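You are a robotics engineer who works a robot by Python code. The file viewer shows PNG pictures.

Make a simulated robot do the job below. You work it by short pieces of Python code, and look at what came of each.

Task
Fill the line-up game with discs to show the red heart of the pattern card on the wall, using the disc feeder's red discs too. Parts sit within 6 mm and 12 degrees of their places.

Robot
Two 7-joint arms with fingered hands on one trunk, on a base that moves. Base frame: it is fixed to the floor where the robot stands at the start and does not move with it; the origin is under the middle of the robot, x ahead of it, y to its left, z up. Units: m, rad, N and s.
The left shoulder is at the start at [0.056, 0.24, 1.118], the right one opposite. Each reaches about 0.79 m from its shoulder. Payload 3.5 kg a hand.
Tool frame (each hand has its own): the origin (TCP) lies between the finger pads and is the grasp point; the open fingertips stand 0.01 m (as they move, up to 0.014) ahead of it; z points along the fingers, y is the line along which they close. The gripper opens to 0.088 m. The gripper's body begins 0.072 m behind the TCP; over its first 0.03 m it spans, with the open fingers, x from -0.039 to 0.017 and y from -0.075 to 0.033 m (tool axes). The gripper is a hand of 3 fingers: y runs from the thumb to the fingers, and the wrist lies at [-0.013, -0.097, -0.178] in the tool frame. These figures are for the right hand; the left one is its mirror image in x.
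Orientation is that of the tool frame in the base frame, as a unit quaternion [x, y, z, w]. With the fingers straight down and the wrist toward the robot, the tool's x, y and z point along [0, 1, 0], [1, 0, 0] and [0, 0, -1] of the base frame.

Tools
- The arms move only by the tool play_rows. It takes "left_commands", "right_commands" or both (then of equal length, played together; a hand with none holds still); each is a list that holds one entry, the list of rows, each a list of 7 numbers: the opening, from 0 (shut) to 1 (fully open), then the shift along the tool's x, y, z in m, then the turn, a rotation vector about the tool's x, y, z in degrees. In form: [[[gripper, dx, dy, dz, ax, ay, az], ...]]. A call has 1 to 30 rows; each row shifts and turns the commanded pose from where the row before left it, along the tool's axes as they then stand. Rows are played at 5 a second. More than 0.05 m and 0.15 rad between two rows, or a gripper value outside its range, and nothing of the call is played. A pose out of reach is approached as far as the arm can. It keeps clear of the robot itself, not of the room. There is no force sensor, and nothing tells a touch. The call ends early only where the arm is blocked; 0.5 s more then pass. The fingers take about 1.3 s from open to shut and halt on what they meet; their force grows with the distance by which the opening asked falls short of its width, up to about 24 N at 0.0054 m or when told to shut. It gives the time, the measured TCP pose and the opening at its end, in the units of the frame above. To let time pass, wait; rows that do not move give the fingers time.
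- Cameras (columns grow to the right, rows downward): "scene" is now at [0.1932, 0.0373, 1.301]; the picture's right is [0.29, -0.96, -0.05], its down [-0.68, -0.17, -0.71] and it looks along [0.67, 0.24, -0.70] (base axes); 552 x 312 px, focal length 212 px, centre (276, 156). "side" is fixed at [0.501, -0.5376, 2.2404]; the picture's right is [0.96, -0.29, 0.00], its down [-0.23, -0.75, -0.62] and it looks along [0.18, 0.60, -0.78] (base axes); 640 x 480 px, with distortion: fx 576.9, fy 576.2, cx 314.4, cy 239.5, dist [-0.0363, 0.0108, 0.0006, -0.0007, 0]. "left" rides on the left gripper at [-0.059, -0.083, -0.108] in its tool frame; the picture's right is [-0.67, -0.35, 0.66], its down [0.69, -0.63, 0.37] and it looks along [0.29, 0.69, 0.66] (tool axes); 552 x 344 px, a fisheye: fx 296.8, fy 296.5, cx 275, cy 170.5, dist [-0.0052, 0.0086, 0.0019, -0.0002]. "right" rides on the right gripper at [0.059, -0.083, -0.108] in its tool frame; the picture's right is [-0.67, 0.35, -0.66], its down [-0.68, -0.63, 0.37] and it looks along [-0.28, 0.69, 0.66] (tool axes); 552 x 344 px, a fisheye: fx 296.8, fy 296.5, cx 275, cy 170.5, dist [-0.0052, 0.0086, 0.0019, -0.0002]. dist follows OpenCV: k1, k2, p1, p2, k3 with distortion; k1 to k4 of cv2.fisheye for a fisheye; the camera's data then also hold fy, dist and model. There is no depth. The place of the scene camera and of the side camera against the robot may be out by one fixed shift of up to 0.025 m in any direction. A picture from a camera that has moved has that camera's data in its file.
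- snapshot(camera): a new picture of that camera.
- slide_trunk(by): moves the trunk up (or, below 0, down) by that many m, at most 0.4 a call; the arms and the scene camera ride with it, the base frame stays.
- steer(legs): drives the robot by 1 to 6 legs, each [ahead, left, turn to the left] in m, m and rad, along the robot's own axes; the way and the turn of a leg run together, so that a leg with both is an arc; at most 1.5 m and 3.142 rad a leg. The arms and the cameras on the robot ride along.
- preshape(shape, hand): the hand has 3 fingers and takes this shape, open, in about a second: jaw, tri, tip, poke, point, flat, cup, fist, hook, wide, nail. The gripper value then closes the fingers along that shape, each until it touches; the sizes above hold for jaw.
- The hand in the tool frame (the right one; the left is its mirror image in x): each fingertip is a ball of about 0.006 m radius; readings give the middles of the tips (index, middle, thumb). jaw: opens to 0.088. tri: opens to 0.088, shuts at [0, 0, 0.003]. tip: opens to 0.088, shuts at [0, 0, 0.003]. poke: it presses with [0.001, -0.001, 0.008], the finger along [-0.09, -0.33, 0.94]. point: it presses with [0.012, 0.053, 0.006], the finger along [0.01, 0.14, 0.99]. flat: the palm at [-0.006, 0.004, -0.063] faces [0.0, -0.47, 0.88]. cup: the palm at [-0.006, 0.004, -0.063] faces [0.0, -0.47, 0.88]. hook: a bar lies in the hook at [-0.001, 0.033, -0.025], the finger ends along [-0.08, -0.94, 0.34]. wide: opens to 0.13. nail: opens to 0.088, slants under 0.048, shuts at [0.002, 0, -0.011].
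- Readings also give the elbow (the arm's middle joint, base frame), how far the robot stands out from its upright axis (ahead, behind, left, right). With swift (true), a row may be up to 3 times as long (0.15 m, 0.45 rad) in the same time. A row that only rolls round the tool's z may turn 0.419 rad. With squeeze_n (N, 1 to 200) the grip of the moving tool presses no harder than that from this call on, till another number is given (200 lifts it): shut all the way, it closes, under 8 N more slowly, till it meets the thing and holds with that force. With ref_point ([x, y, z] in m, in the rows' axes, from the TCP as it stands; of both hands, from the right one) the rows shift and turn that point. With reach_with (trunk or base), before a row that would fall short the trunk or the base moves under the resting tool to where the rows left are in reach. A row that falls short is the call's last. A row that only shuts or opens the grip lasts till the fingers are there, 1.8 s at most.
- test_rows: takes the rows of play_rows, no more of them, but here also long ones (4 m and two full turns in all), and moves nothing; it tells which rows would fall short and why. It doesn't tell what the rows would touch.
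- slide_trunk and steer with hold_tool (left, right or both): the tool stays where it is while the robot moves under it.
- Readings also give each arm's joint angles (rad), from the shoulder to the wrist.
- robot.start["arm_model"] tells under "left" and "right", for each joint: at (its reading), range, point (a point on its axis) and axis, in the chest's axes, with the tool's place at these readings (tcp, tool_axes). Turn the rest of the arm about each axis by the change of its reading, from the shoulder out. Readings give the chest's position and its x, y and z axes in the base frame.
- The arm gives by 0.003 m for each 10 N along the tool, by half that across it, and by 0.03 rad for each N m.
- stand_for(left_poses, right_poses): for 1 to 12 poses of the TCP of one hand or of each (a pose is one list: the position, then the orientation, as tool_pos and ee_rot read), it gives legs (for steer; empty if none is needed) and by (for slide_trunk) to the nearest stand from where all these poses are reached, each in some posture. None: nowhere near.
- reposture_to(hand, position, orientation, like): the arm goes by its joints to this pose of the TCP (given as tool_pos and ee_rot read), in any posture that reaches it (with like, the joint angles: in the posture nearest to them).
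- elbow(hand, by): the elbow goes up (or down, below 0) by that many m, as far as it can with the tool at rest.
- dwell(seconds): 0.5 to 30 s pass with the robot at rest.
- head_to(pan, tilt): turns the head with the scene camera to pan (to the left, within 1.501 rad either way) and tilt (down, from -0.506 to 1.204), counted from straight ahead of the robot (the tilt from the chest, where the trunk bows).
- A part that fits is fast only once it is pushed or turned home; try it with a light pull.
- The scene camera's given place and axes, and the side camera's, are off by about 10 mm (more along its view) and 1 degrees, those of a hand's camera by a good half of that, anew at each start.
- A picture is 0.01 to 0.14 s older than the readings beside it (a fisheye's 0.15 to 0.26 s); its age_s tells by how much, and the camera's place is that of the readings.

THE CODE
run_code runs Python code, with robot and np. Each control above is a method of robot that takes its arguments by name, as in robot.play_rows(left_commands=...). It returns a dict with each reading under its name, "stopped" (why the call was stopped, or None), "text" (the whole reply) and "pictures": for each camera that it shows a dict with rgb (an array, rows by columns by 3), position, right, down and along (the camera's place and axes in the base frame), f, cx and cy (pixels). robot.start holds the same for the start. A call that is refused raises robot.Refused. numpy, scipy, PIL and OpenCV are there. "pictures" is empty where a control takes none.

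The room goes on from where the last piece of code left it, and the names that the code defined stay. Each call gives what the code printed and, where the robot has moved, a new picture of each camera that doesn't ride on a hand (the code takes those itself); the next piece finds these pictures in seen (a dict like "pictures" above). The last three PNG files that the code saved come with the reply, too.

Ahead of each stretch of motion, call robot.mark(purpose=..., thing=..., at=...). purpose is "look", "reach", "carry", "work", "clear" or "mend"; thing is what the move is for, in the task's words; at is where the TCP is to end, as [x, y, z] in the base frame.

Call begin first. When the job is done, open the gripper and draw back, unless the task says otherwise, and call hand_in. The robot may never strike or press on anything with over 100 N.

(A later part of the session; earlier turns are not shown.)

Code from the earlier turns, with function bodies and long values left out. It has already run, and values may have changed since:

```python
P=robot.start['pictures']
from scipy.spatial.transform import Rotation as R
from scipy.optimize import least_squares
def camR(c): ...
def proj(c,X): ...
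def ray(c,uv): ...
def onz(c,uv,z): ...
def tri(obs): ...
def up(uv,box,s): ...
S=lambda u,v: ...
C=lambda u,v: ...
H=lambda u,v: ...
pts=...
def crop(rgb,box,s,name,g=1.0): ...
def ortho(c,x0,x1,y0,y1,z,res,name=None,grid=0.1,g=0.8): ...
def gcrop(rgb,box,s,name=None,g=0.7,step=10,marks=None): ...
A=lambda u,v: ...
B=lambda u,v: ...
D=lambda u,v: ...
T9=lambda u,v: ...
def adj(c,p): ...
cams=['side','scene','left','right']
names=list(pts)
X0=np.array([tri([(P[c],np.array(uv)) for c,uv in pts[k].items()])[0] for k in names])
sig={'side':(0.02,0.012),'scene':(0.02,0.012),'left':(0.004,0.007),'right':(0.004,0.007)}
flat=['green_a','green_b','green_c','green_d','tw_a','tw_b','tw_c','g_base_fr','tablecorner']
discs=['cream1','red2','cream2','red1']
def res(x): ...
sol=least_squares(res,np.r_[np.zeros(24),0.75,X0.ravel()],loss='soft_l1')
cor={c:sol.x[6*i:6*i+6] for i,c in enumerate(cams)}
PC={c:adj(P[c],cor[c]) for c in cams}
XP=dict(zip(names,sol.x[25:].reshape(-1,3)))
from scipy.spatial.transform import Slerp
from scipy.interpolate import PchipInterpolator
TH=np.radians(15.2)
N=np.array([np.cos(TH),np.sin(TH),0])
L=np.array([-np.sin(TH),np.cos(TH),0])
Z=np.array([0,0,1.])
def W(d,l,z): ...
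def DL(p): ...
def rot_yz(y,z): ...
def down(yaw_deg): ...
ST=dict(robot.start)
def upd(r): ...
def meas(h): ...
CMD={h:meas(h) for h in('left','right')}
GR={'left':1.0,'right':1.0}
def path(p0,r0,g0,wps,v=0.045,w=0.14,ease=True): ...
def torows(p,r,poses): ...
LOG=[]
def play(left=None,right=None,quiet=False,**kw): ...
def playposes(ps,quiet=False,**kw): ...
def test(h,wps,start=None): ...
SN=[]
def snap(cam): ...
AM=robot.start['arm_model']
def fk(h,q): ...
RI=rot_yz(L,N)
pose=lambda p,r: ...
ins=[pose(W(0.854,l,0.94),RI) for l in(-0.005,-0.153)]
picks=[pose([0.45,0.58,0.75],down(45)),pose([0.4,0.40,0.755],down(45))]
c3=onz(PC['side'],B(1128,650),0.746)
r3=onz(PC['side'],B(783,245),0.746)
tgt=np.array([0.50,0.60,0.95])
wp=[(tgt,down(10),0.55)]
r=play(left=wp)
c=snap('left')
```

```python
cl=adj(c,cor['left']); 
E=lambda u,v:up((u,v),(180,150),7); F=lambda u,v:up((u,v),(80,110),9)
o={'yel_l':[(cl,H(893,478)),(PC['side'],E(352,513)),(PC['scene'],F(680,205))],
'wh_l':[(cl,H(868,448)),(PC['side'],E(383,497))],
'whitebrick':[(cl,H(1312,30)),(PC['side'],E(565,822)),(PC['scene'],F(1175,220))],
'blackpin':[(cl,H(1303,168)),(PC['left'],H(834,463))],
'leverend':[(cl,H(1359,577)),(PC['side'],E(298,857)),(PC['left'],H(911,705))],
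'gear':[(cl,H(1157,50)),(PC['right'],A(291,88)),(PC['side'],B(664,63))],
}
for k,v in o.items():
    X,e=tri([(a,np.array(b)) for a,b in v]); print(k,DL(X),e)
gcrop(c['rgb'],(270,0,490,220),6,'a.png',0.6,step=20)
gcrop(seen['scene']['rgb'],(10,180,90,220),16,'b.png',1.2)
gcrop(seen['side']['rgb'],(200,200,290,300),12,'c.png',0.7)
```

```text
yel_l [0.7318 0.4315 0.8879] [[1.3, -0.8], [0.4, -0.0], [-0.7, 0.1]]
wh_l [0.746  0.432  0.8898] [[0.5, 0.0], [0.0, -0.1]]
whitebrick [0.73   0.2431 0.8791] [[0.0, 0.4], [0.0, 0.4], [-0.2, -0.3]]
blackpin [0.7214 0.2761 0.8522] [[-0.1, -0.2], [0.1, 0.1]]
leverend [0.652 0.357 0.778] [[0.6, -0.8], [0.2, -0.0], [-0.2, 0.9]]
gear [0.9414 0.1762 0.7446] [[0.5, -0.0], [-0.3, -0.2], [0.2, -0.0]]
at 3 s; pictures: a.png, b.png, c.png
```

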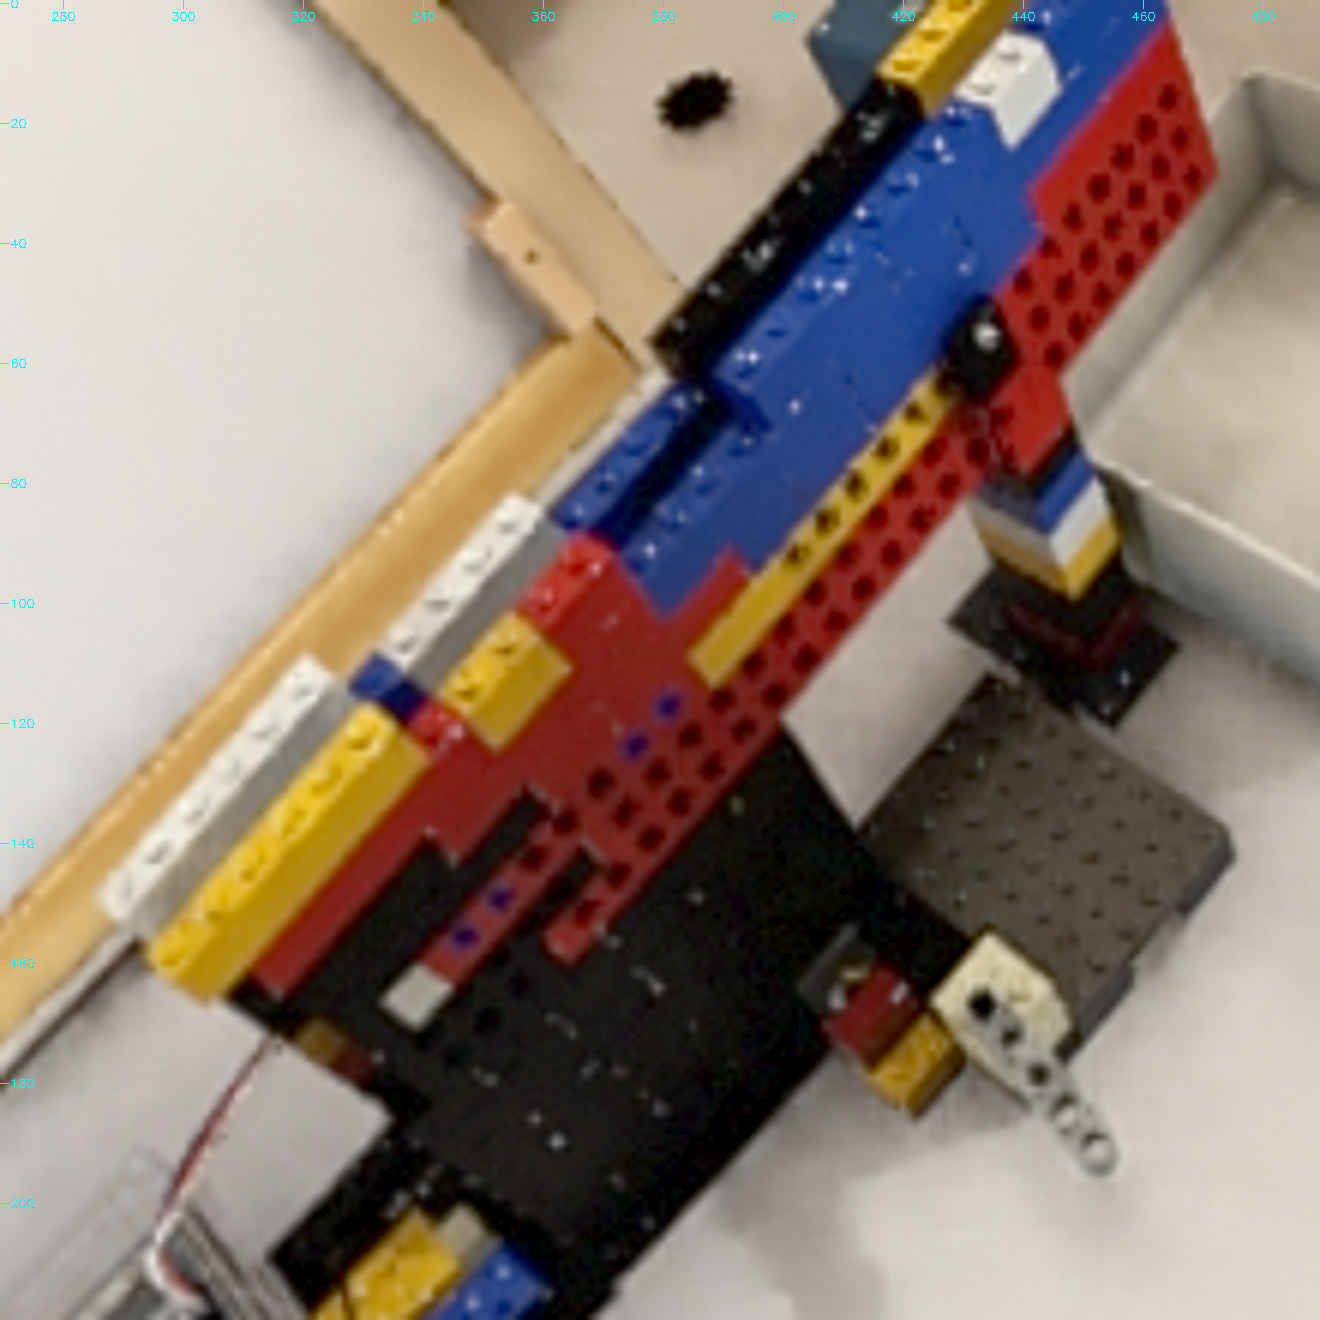

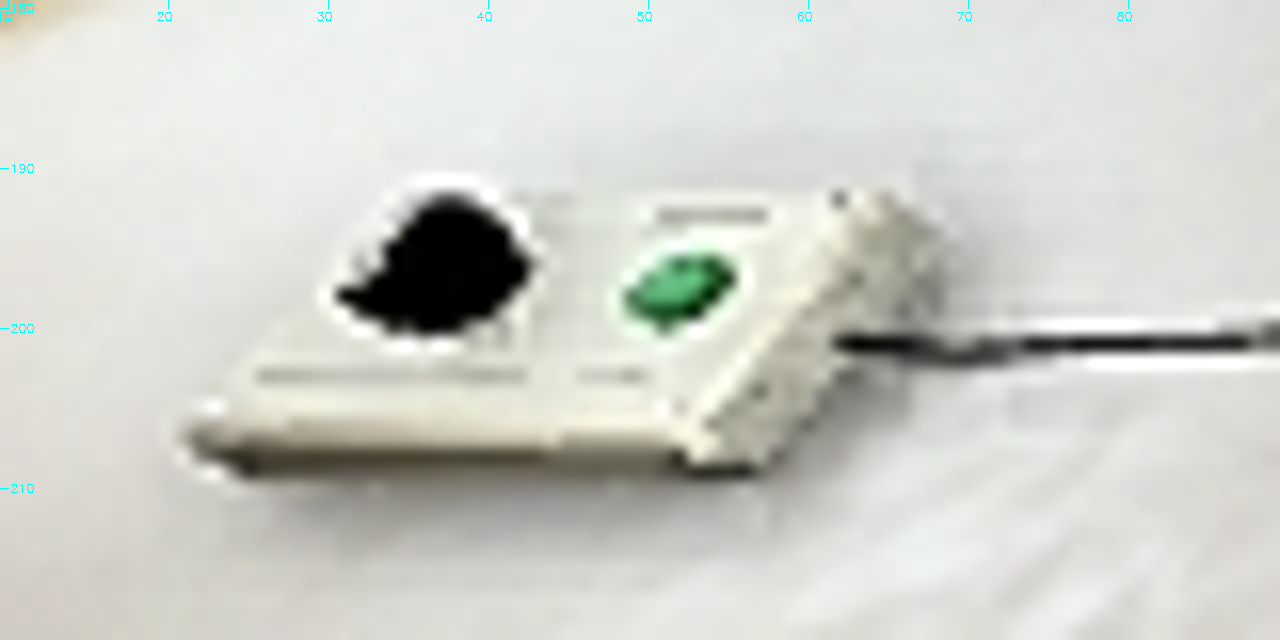

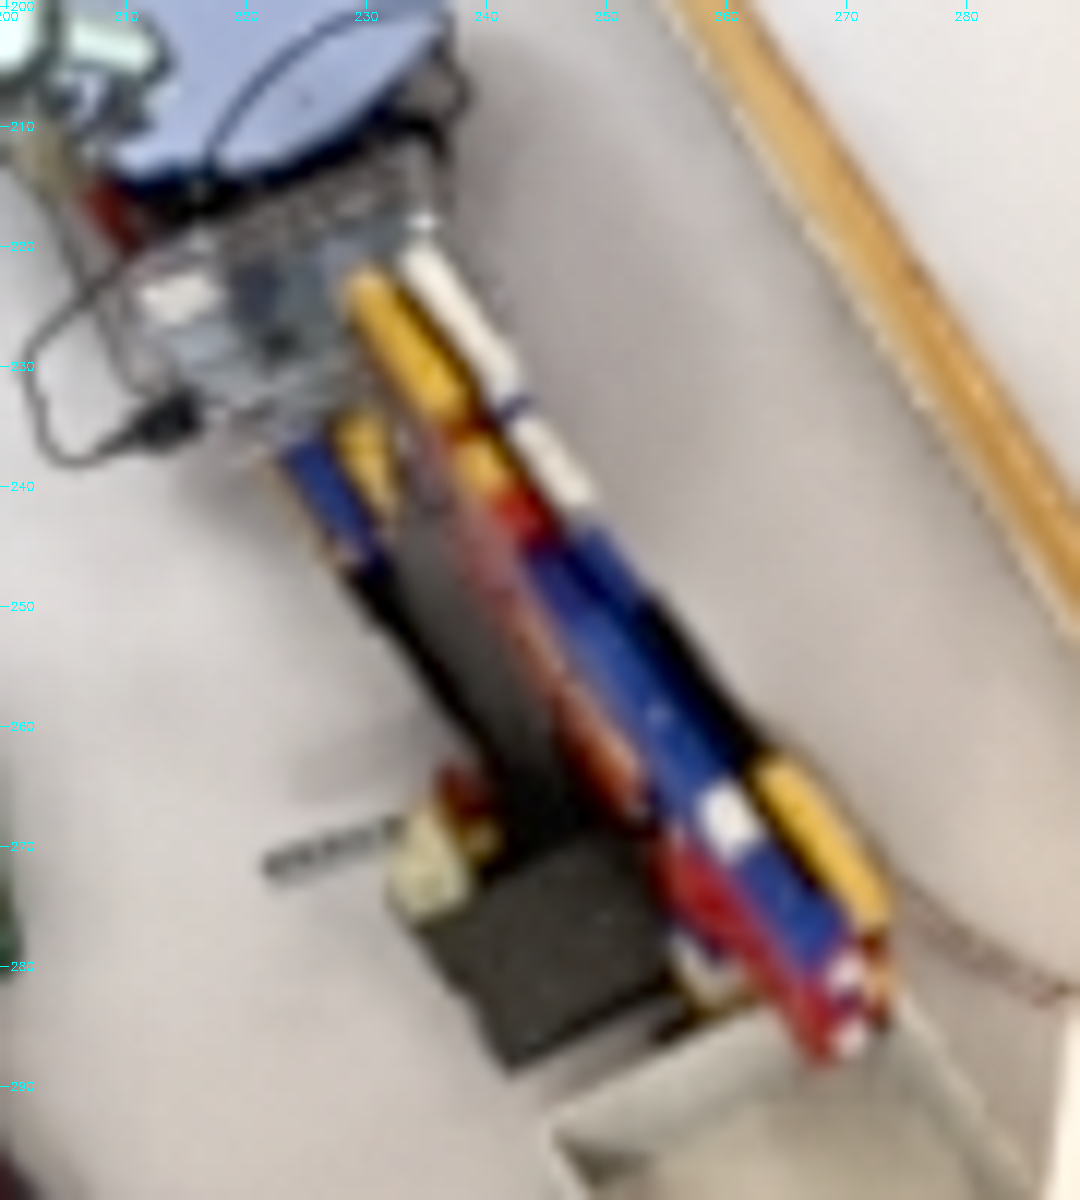

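```python
c0=SN[cams.index('left')]; 
def mount(c):
    return c['tr'].inv().apply(c['position']-c['tp']), c['tr'].inv().as_matrix()@camR(c)
MNT={h:mount(SN[cams.index(h)]) for h in('left','right')}; print(MNT, mount(c))
def vcam(h,p,r):
    c=dict(SN[cams.index(h)]); c['position']=p+r.apply(MNT[h][0]); c['right'],c['down'],c['along']=(r.as_matrix()@MNT[h][1]).T; return c
chan=np.array([W(0.739,l,0.85) for l in(0.2,0.25,0.3,0.35,0.43)])
for yaw,tilt,lc in[(105,0,0.22),(90,0,0.23),(75,0,0.23),(90,15,0.27),(75,15,0.27)]:
    r_=down(yaw)*R.from_rotvec([np.radians(tilt),0,0]); p=W(0.739,lc,1.04)-r_.apply(MNT['left'][0])
    print(yaw,tilt,DL(p),'wrist',DL(p+r_.apply([0.013,-0.097,-0.178])),proj(vcam('left',p,r_),chan).round().tolist())
    print(test('left',[(p,r_,0.55)])['text'])
```

```text
{'left': (array([-0.0583, -0.0827, -0.1093]), array([[-0.6707,  0.6853,  0.2837],
       [-0.3491, -0.6292,  0.6944],
       [ 0.6544,  0.3667,  0.6613]])), 'right': (array([ 0.0592, -0.083 , -0.1064]), array([[-0.6706, -0.6845, -0.2859],
       [ 0.3471, -0.6301,  0.6946],
       [-0.6555,  0.3667,  0.6601]]))} (array([-0.0601, -0.0831, -0.1079]), array([[-0.6698,  0.6859,  0.2846],
       [-0.3501, -0.6296,  0.6936],
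       [ 0.6549,  0.3649,  0.6619]]))
105 0 [0.681  0.3029 0.9307] wrist [0.6677 0.2059 1.1087] [[514.0, 320.0], [466.0, 256.0], [419.0, 200.0], [378.0, 155.0], [329.0, 105.0]]
every row is in reach
left fingertips at the last pose, as now bent (base frame): [[0.57, 0.499, 0.944], [0.571, 0.465, 0.974], [0.585, 0.441, 0.945]]
90 0 [0.7044 0.3251 0.9307] wrist [0.6664 0.2349 1.1087] [[533.0, 323.0], [470.0, 275.0], [410.0, 231.0], [359.0, 195.0], [298.0, 153.0]]
every row is in reach
left fingertips at the last pose, as now bent (base frame): [[0.595, 0.528, 0.944], [0.587, 0.495, 0.974], [0.595, 0.468, 0.945]]
75 0 [0.7302 0.3308 0.9307] wrist [0.6702 0.2535 1.1087] [[540.0, 310.0], [465.0, 283.0], [397.0, 256.0], [339.0, 232.0], [271.0, 203.0]]
every row is in reach
left fingertips at the last pose, as now bent (base frame): [[0.626, 0.539, 0.944], [0.61, 0.509, 0.974], [0.61, 0.481, 0.945]]
90 15 [0.6963 0.3351 0.913 ] wrist [0.6712 0.2925 1.1101] [[532.0, 293.0], [472.0, 249.0], [408.0, 205.0], [347.0, 165.0], [271.0, 118.0]]
every row is in reach
left fingertips at the last pose, as now bent (base frame): [[0.584, 0.536, 0.918], [0.576, 0.512, 0.955], [0.584, 0.479, 0.934]]
75 15 [0.7146 0.3439 0.913 ] wrist [0.6794 0.3093 1.1101] [[547.0, 265.0], [476.0, 241.0], [402.0, 216.0], [334.0, 193.0], [250.0, 164.0]]
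every row is in reach
left fingertips at the last pose, as now bent (base frame): [[0.608, 0.549, 0.918], [0.594, 0.528, 0.955], [0.593, 0.493, 0.934]]
at 3 s; pictures: scene, side
```

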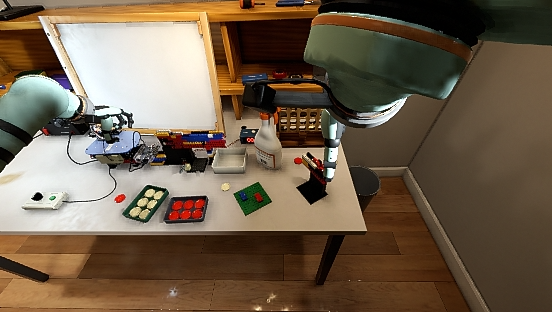

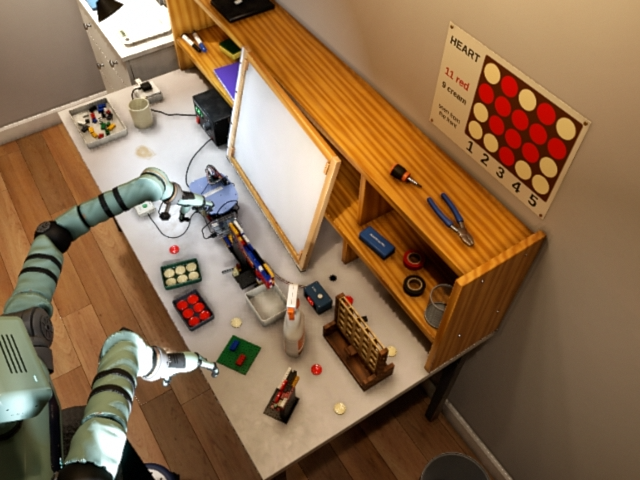

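```python
r_=down(90); p=W(0.739,0.225,1.045)-r_.apply([-0.059,-0.083,-0.108])
robot.mark(purpose='look',thing='disc feeder',at=p.tolist())
r=play(left=[(p,r_,0.55)]); print(r['text'])
c=snap('left'); gcrop(c['rgb'],(0,0,552,344),3,'a.png',0.7,step=50); gcrop(c['rgb'],(270,120,552,344),6,'b.png',0.5,step=20)
```

```text
left n 10 t 6.3 dlz [0.7047 0.3194 0.9403] err mm [ 0.9 -1.2  3.3] deg [-0.23  0.23  0.  ] open 0.0492 j [ 1.13  1.   -0.55  1.15  1.46 -2.45  2.56]
clock: 6.3
left_tool_pos: [0.5963, 0.493, 0.9403]
left_ee_rot: [0.0, 1.0, 0.002, -0.002]
left_opening: 0.0492
left_shape: nail
left_fingertips: [[0.0, 0.03, -0.0099], [0.0077, -0.0029, -0.04], [0.0002, -0.0302, -0.0109]]
left_joint angles: [1.134, 1.0, -0.55, 1.152, 1.464, -2.45, 2.56]
left_elbow: [0.3018, 0.4347, 1.0641]
right_tool_pos: [0.4041, 0.0302, 1.1181]
right_ee_rot: [0.707, 0.707, -0.001, 0.0]
right_opening: 0.0877
right_shape: jaw
right_fingertips: [[0.0046, 0.0481, 0.0019], [-0.0084, 0.0507, 0.0035], [0.0003, -0.05, 0.0013]]
right_joint angles: [2.721, 0.719, -1.845, 2.002, -1.728, 1.325, -1.778]
right_elbow: [0.2434, -0.2472, 1.3999]
left joints allow a turn about the tool's z of: [2.618, -0.524]
trunk travel left (down, up): [-0.2, 0.255]
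robot x, y, heading: [0.0008, 0.0067, -0.001]
stands out: [0.674, 0.257, 0.553, 0.313]
chest position: [0.0254, 0.0034, 1.1213]
chest axes: [[0.9847, -0.0003, -0.174], [0.0001, 1.0, -0.0012], [0.174, 0.0012, 0.9847]]
head pan, tilt: [0.295, 0.613]
at 6 s; pictures: scene, side, a.png, b.png
```

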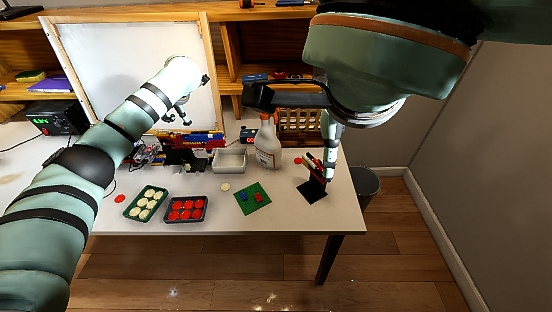

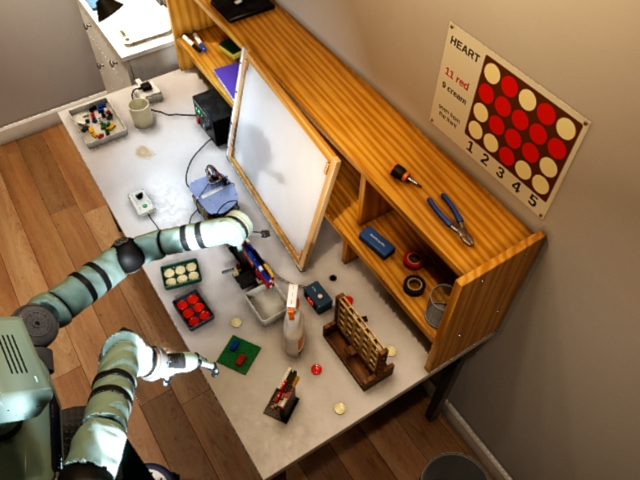

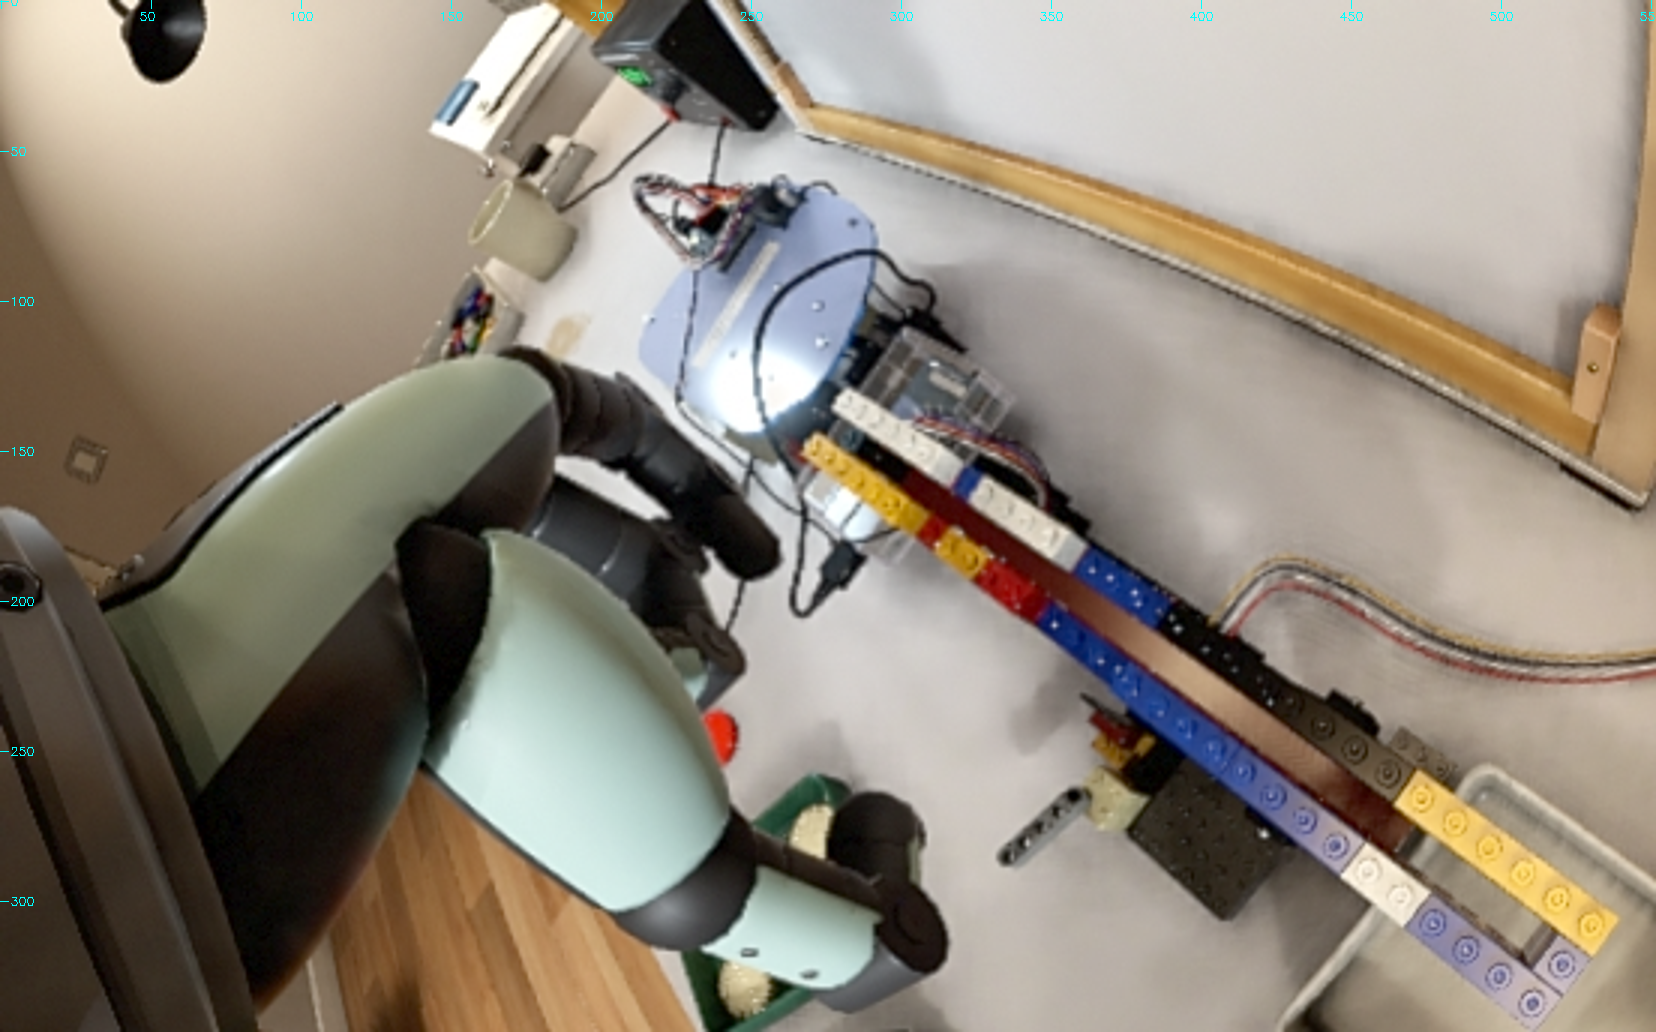

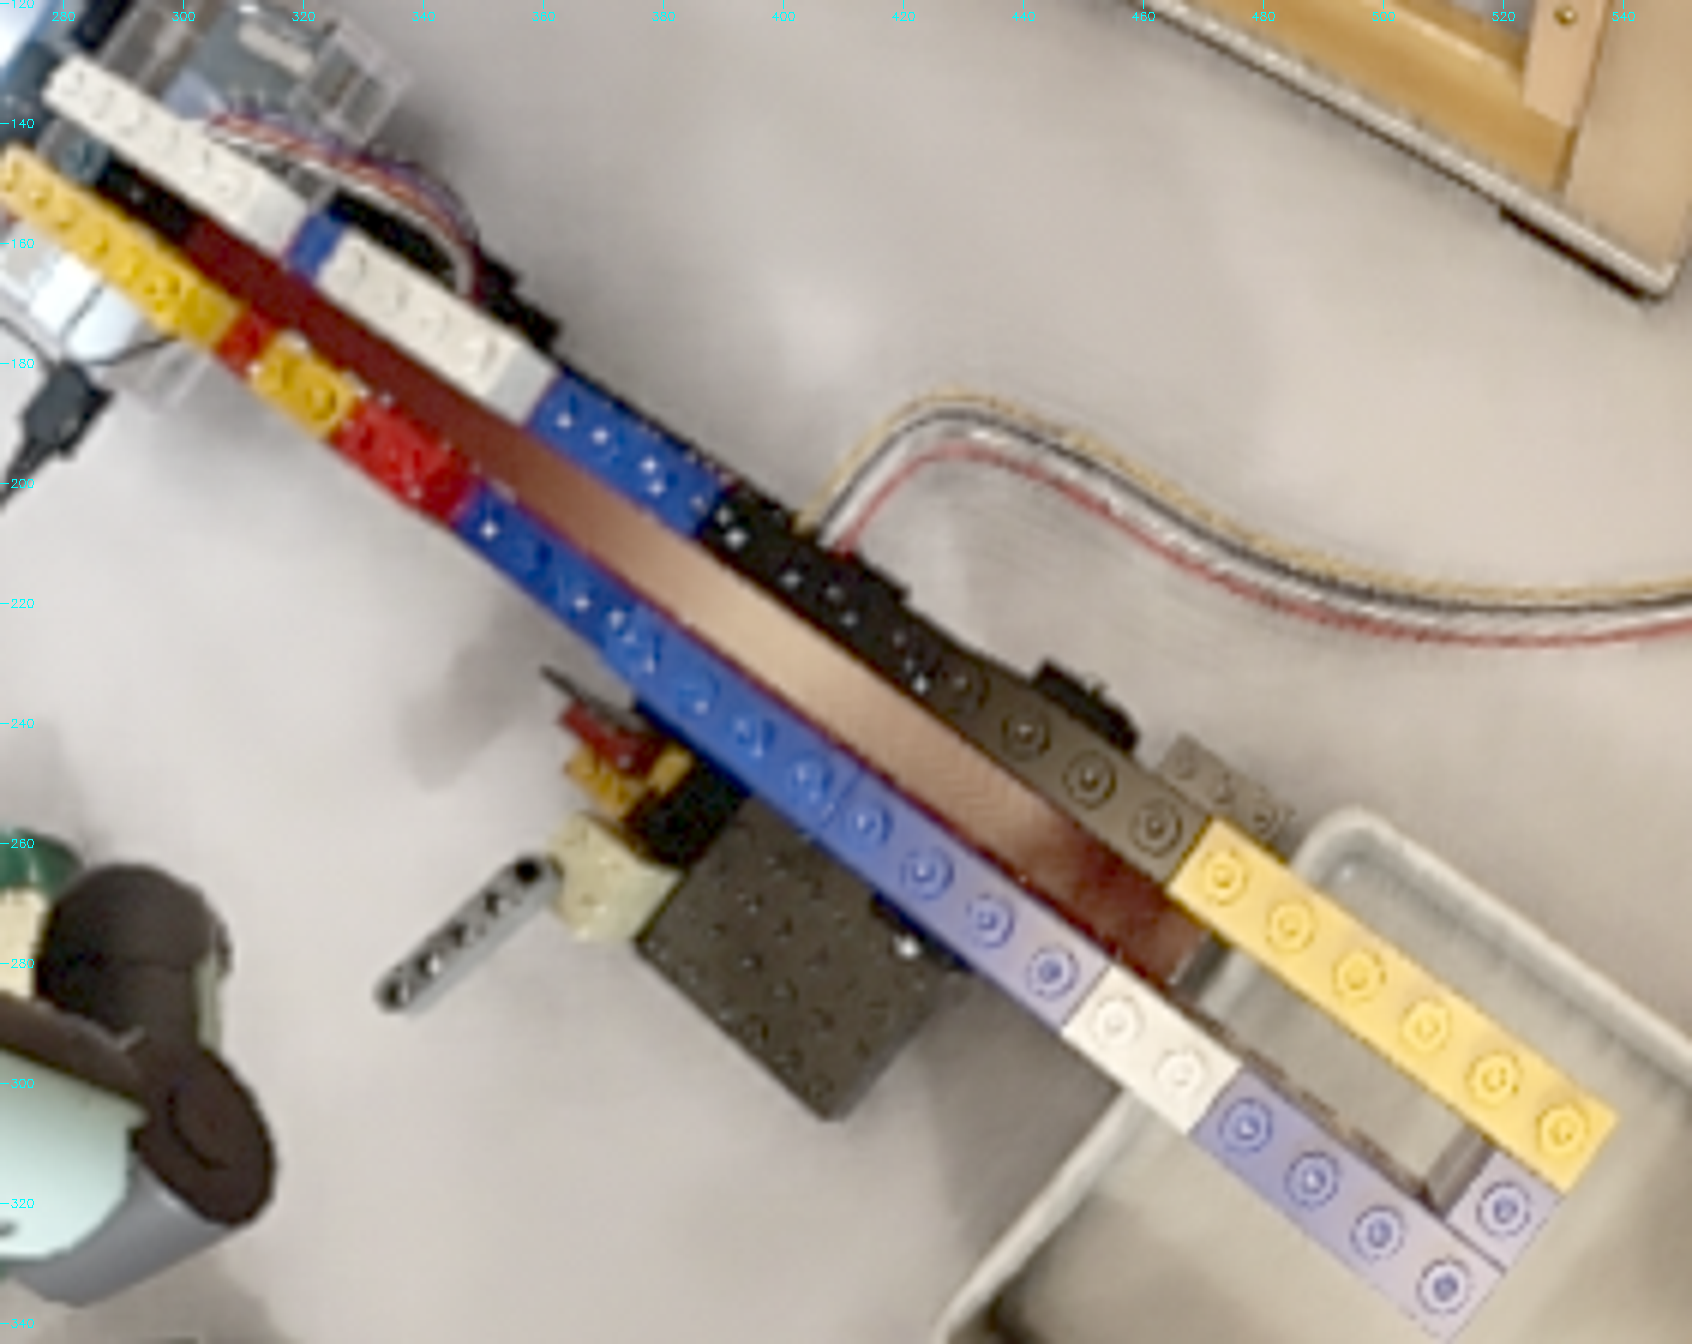

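```python
print('leg foot',DL(onz(PC['scene'],(320,284),0.0)),DL(onz(PC['right'],H(340,815),0.0)))
for z in(0.15,0.25,0.35): print('base',z,[onz(PC['right'],H(*u),z).round(3).tolist() for u in[(0,915),(55,900),(130,940),(240,1025)]])
print('shelf feet',DL(onz(PC['side'],S(900,492),0.741)),DL(onz(PC['side'],S(1232,928),0.741)),DL(onz(PC['side'],S(730,526),0.741)))
X,e=tri([(PC['side'],np.array(S(1262,818))),(PC['right'],np.array(H(878,168)))]); print('shelf corner',DL(X),e)
X,e=tri([(PC['side'],np.array(S(1178,578))),(PC['right'],np.array(H(785,0)))]); print('tape',DL(X),e)
gcrop(P['side']['rgb'],(0,200,260,480),4,'a.png',0.6,step=20)
gcrop(P['side']['rgb'],(320,140,580,480),4,'b.png',0.6,step=20)
def chest(d,l,head,z=1.1217,bow=0.174,fx=0.025):
    h=TH+np.radians(head); Rc=R.from_euler('z',h)*R.from_euler('y',bow)
    return W(d,l,z)+fx*np.array([np.cos(h),np.sin(h),0]),Rc
def chest_now(): return np.array(ST['chest position']),R.from_matrix(np.array(ST['chest axes']).T)
def ik(h,ch,p,r,q0,wq=0.02,it=60):
    pc=ch[1].inv().apply(p-ch[0]); Rc=(ch[1].inv()*r).as_matrix(); q=np.array(q0,float); rg=np.array(AM[h]['range'])
    for _ in range(it):
        t,Rm,pp,ax=fk(h,q); e=np.r_[pc-t,0.3*R.from_matrix(Rc@Rm.T).as_rotvec()]
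        if np.linalg.norm(e)<1e-4: break
        J=np.vstack([np.cross(ax,t-pp).T,0.3*ax.T]); dq=J.T@np.linalg.solve(J@J.T+wq**2*np.eye(6),e)
        q=np.clip(q+dq*min(1,0.4/np.abs(dq).max()),rg[:,0]+0.03,rg[:,1]-0.03)
    return q,np.linalg.norm(e),np.array([DL(ch[0]+ch[1].apply(x)) for x in pp])
ch=chest_now(); t,Rm,pp,ax=fk('left',ST['left_joint angles']); print(ch[0]+ch[1].apply(t),ST['left_tool_pos'],ch[0]+ch[1].apply(pp[3]),ST['left_elbow'])
```

```text
leg foot [ 0.5025 -0.1896  0.    ] [ 0.5094 -0.1827  0.    ]
base 0.15 [[0.16, 0.208, 0.15], [0.216, 0.17, 0.15], [0.238, 0.081, 0.15], [0.238, -0.068, 0.15]]
base 0.25 [[0.174, 0.197, 0.25], [0.225, 0.163, 0.25], [0.245, 0.082, 0.25], [0.246, -0.053, 0.25]]
base 0.35 [[0.189, 0.186, 0.35], [0.235, 0.155, 0.35], [0.253, 0.083, 0.35], [0.253, -0.038, 0.35]]
shelf feet [1.0066 0.2058 0.741 ] [ 0.9897 -0.2308  0.741 ] [0.8744 0.2505 0.741 ]
shelf corner [ 0.9985 -0.216   0.8795] [[-0.0, -1.4], [0.2, 1.4]]
tape [ 1.0449 -0.0596  0.9236] [[-0.1, -0.3], [0.1, 0.3]]
[0.5941 0.4935 0.942 ] [0.5963, 0.493, 0.9403] [0.3028 0.4362 1.0628] [0.3018, 0.4347, 1.0641]
at 6 s; pictures: a.png, b.png
```

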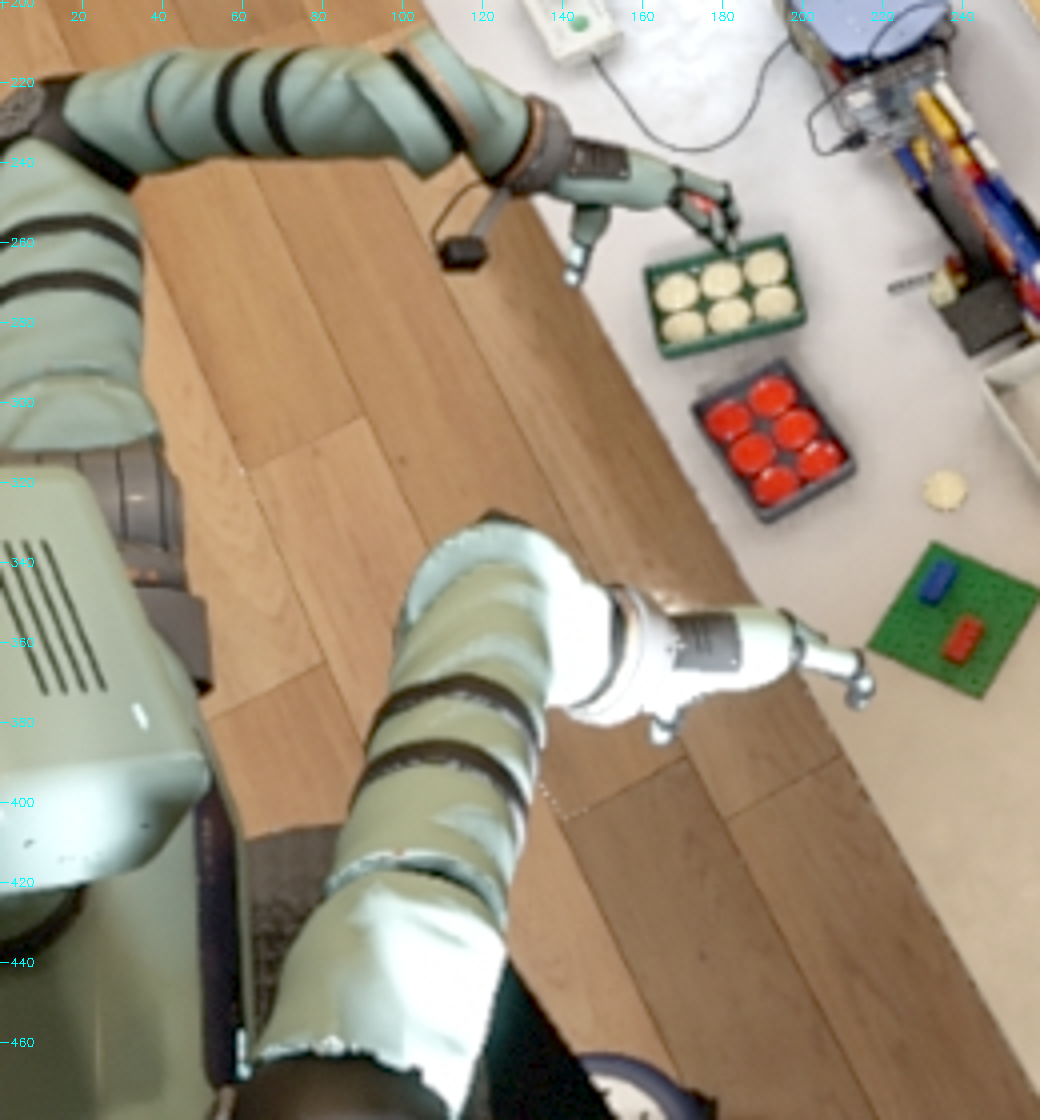

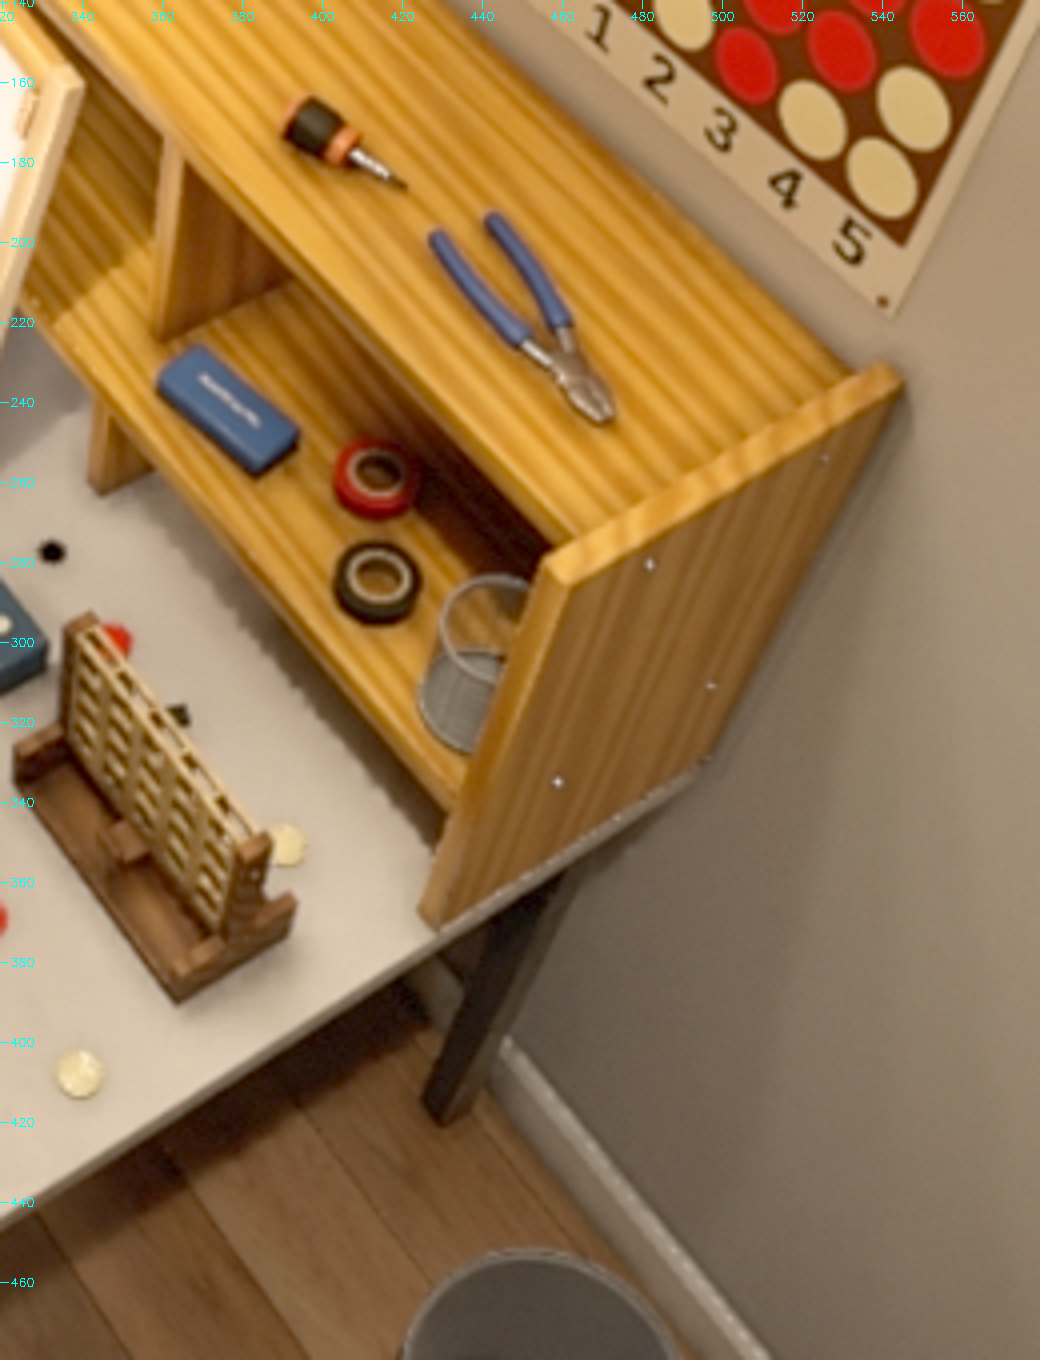

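```python
def follow(h,ch,poses,q0):
    q=np.array(q0); out=[]
    for p,r,g in poses:
        q,e,pp=ik(h,ch,p,r,q); out.append((q,e,pp))
    return out
def show(o,tag=''):
    q,e,pp=o; print(tag,'q',q.round(2),'e %.4f'%e,'sh',pp[1].round(2),'elb',pp[3].round(2),'wr',pp[5].round(2))
qL=np.array(ST['left_joint angles']); qR=np.array(ST['right_joint angles'])
for stand in[(0.19,-0.12,0),(0.19,-0.05,-20),(0.17,-0.15,-15)]:
    ch=chest(*stand); print('LEFT',stand)
    q=qL
    for tag,p,r in[('cream',W(0.6,0.46,0.76),down(45)),('red',W(0.52,0.3,0.76),down(60)),('c1',W(0.845,-0.005,0.94),RI),('c5',W(0.845,-0.153,0.94),RI)]:
        o=ik('left',ch,p,r,q,it=200); show(o,tag); q=o[0]
rng=np.random.default_rng(0)
for stand in[(0.19,0.25,0),(0.19,0.15,25)]:
    ch=chest(*stand); print('RIGHT',stand)
    q=qR
    for tag,p,r in[('cream',W(0.6,0.46,0.76),down(80)),('red',W(0.52,0.3,0.76),down(80)),('c1',W(0.845,-0.005,0.94),RI),('c5',W(0.845,-0.153,0.94),RI)]:
        o=ik('right',ch,p,r,q,it=200); show(o,tag); q=o[0]
```

```text
LEFT (0.19, -0.12, 0)
cream q [-0.1   1.48 -0.25  1.66  0.97 -0.72  1.25] e 0.0000 sh [0.25 0.12 1.12] elb [0.26 0.42 1.08] wr [0.51 0.42 0.94]
red q [-0.22  1.24 -0.21  2.3   0.76 -1.61  2.12] e 0.0000 sh [0.25 0.12 1.12] elb [0.22 0.4  1.02] wr [0.44 0.24 0.94]
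c1 q [ 0.69 -0.37  0.04  1.34 -1.43 -1.09  2.97] e 0.0493 sh [0.27 0.12 1.12] elb [ 0.4  -0.01  0.88] wr [ 0.67 -0.09  0.92]
c5 q [ 1.02 -0.37  0.01  0.81 -1.34 -1.54  2.97] e 0.2031 sh [0.27 0.12 1.12] elb [ 0.46 -0.03  0.94] wr [ 0.7  -0.18  0.92]
LEFT (0.19, -0.05, -20)
cream q [-0.93  1.15  0.42  1.94  0.73 -0.77  1.46] e 0.0000 sh [0.32 0.16 1.13] elb [0.27 0.45 1.09] wr [0.51 0.42 0.94]
red q [-0.74  0.78  0.13  2.48  0.55 -1.71  2.08] e 0.0099 sh [0.32 0.16 1.12] elb [0.21 0.41 0.99] wr [0.44 0.24 0.93]
c1 q [ 0.58 -0.37  0.22  1.59 -1.48 -1.15  2.97] e 0.0344 sh [0.34 0.15 1.12] elb [ 0.41 -0.    0.86] wr [ 0.67 -0.1   0.93]
c5 q [ 0.92 -0.37  0.21  1.03 -1.46 -1.59  2.97] e 0.1620 sh [0.34 0.14 1.12] elb [ 0.46 -0.05  0.92] wr [ 0.69 -0.22  0.93]
LEFT (0.17, -0.15, -15)
cream q [-0.78  1.47  0.19  1.53  1.01 -0.4   1.16] e 0.0000 sh [0.28 0.07 1.12] elb [0.3  0.37 1.12] wr [0.51 0.42 0.94]
red q [-0.78  1.01  0.3   2.26  0.67 -1.35  1.9 ] e 0.0001 sh [0.28 0.07 1.12] elb [0.19 0.34 1.04] wr [0.44 0.24 0.94]
c1 q [ 0.54 -0.15  0.14  1.64 -1.16 -1.13  2.97] e 0.0001 sh [0.3  0.06 1.12] elb [ 0.4  -0.02  0.85] wr [ 0.67 -0.1   0.93]
c5 q [ 0.79 -0.37  0.19  1.24 -1.5  -1.31  2.97] e 0.0958 sh [0.31 0.06 1.12] elb [ 0.42 -0.11  0.89] wr [ 0.67 -0.24  0.93]
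RIGHT (0.19, 0.25, 0)
cream q [ 2.   -0.09 -2.17  1.31 -2.32  0.28 -1.72] e 0.0000 sh [0.27 0.02 1.14] elb [0.53 0.17 1.15] wr [0.57 0.37 0.94]
red q [ 1.35  0.57 -1.67  2.08 -2.83  1.03 -2.4 ] e 0.0307 sh [0.27 0.01 1.13] elb [ 0.55 -0.06  1.03] wr [0.49 0.21 0.94]
c1 q [ 0.66  1.04 -0.59  1.63 -2.83 -0.16 -2.97] e 0.2562 sh [0.26 0.01 1.12] elb [ 0.41 -0.22  0.99] wr [ 0.67 -0.1   0.96]
c5 q [ 0.61  1.16 -0.52  1.26 -2.83 -0.7  -2.97] e 0.1386 sh [0.26 0.01 1.12] elb [ 0.39 -0.25  1.01] wr [ 0.67 -0.25  0.95]
RIGHT (0.19, 0.15, 25)
cream q [ 1.91  0.17 -2.18  1.4  -2.47  0.5  -1.56] e 0.0000 sh [ 0.37 -0.03  1.14] elb [0.59 0.17 1.15] wr [0.57 0.37 0.94]
red q [ 2.    0.33 -2.32  2.17 -2.83  1.06 -1.07] e 0.1287 sh [ 0.37 -0.03  1.14] elb [0.62 0.14 1.19] wr [0.48 0.21 0.94]
c1 q [ 2.38 -0.37 -2.54  2.48 -2.83  1.83 -0.54] e 0.5006 sh [ 0.36 -0.03  1.15] elb [0.43 0.26 1.2 ] wr [0.4  0.12 0.95]
c5 q [ 2.13 -0.37 -2.54  2.48 -2.83  2.04 -0.27] e 0.6441 sh [ 0.36 -0.03  1.14] elb [0.46 0.26 1.14] wr [0.37 0.09 0.93]
at 6 s; pictures: none, as the robot has not moved
```

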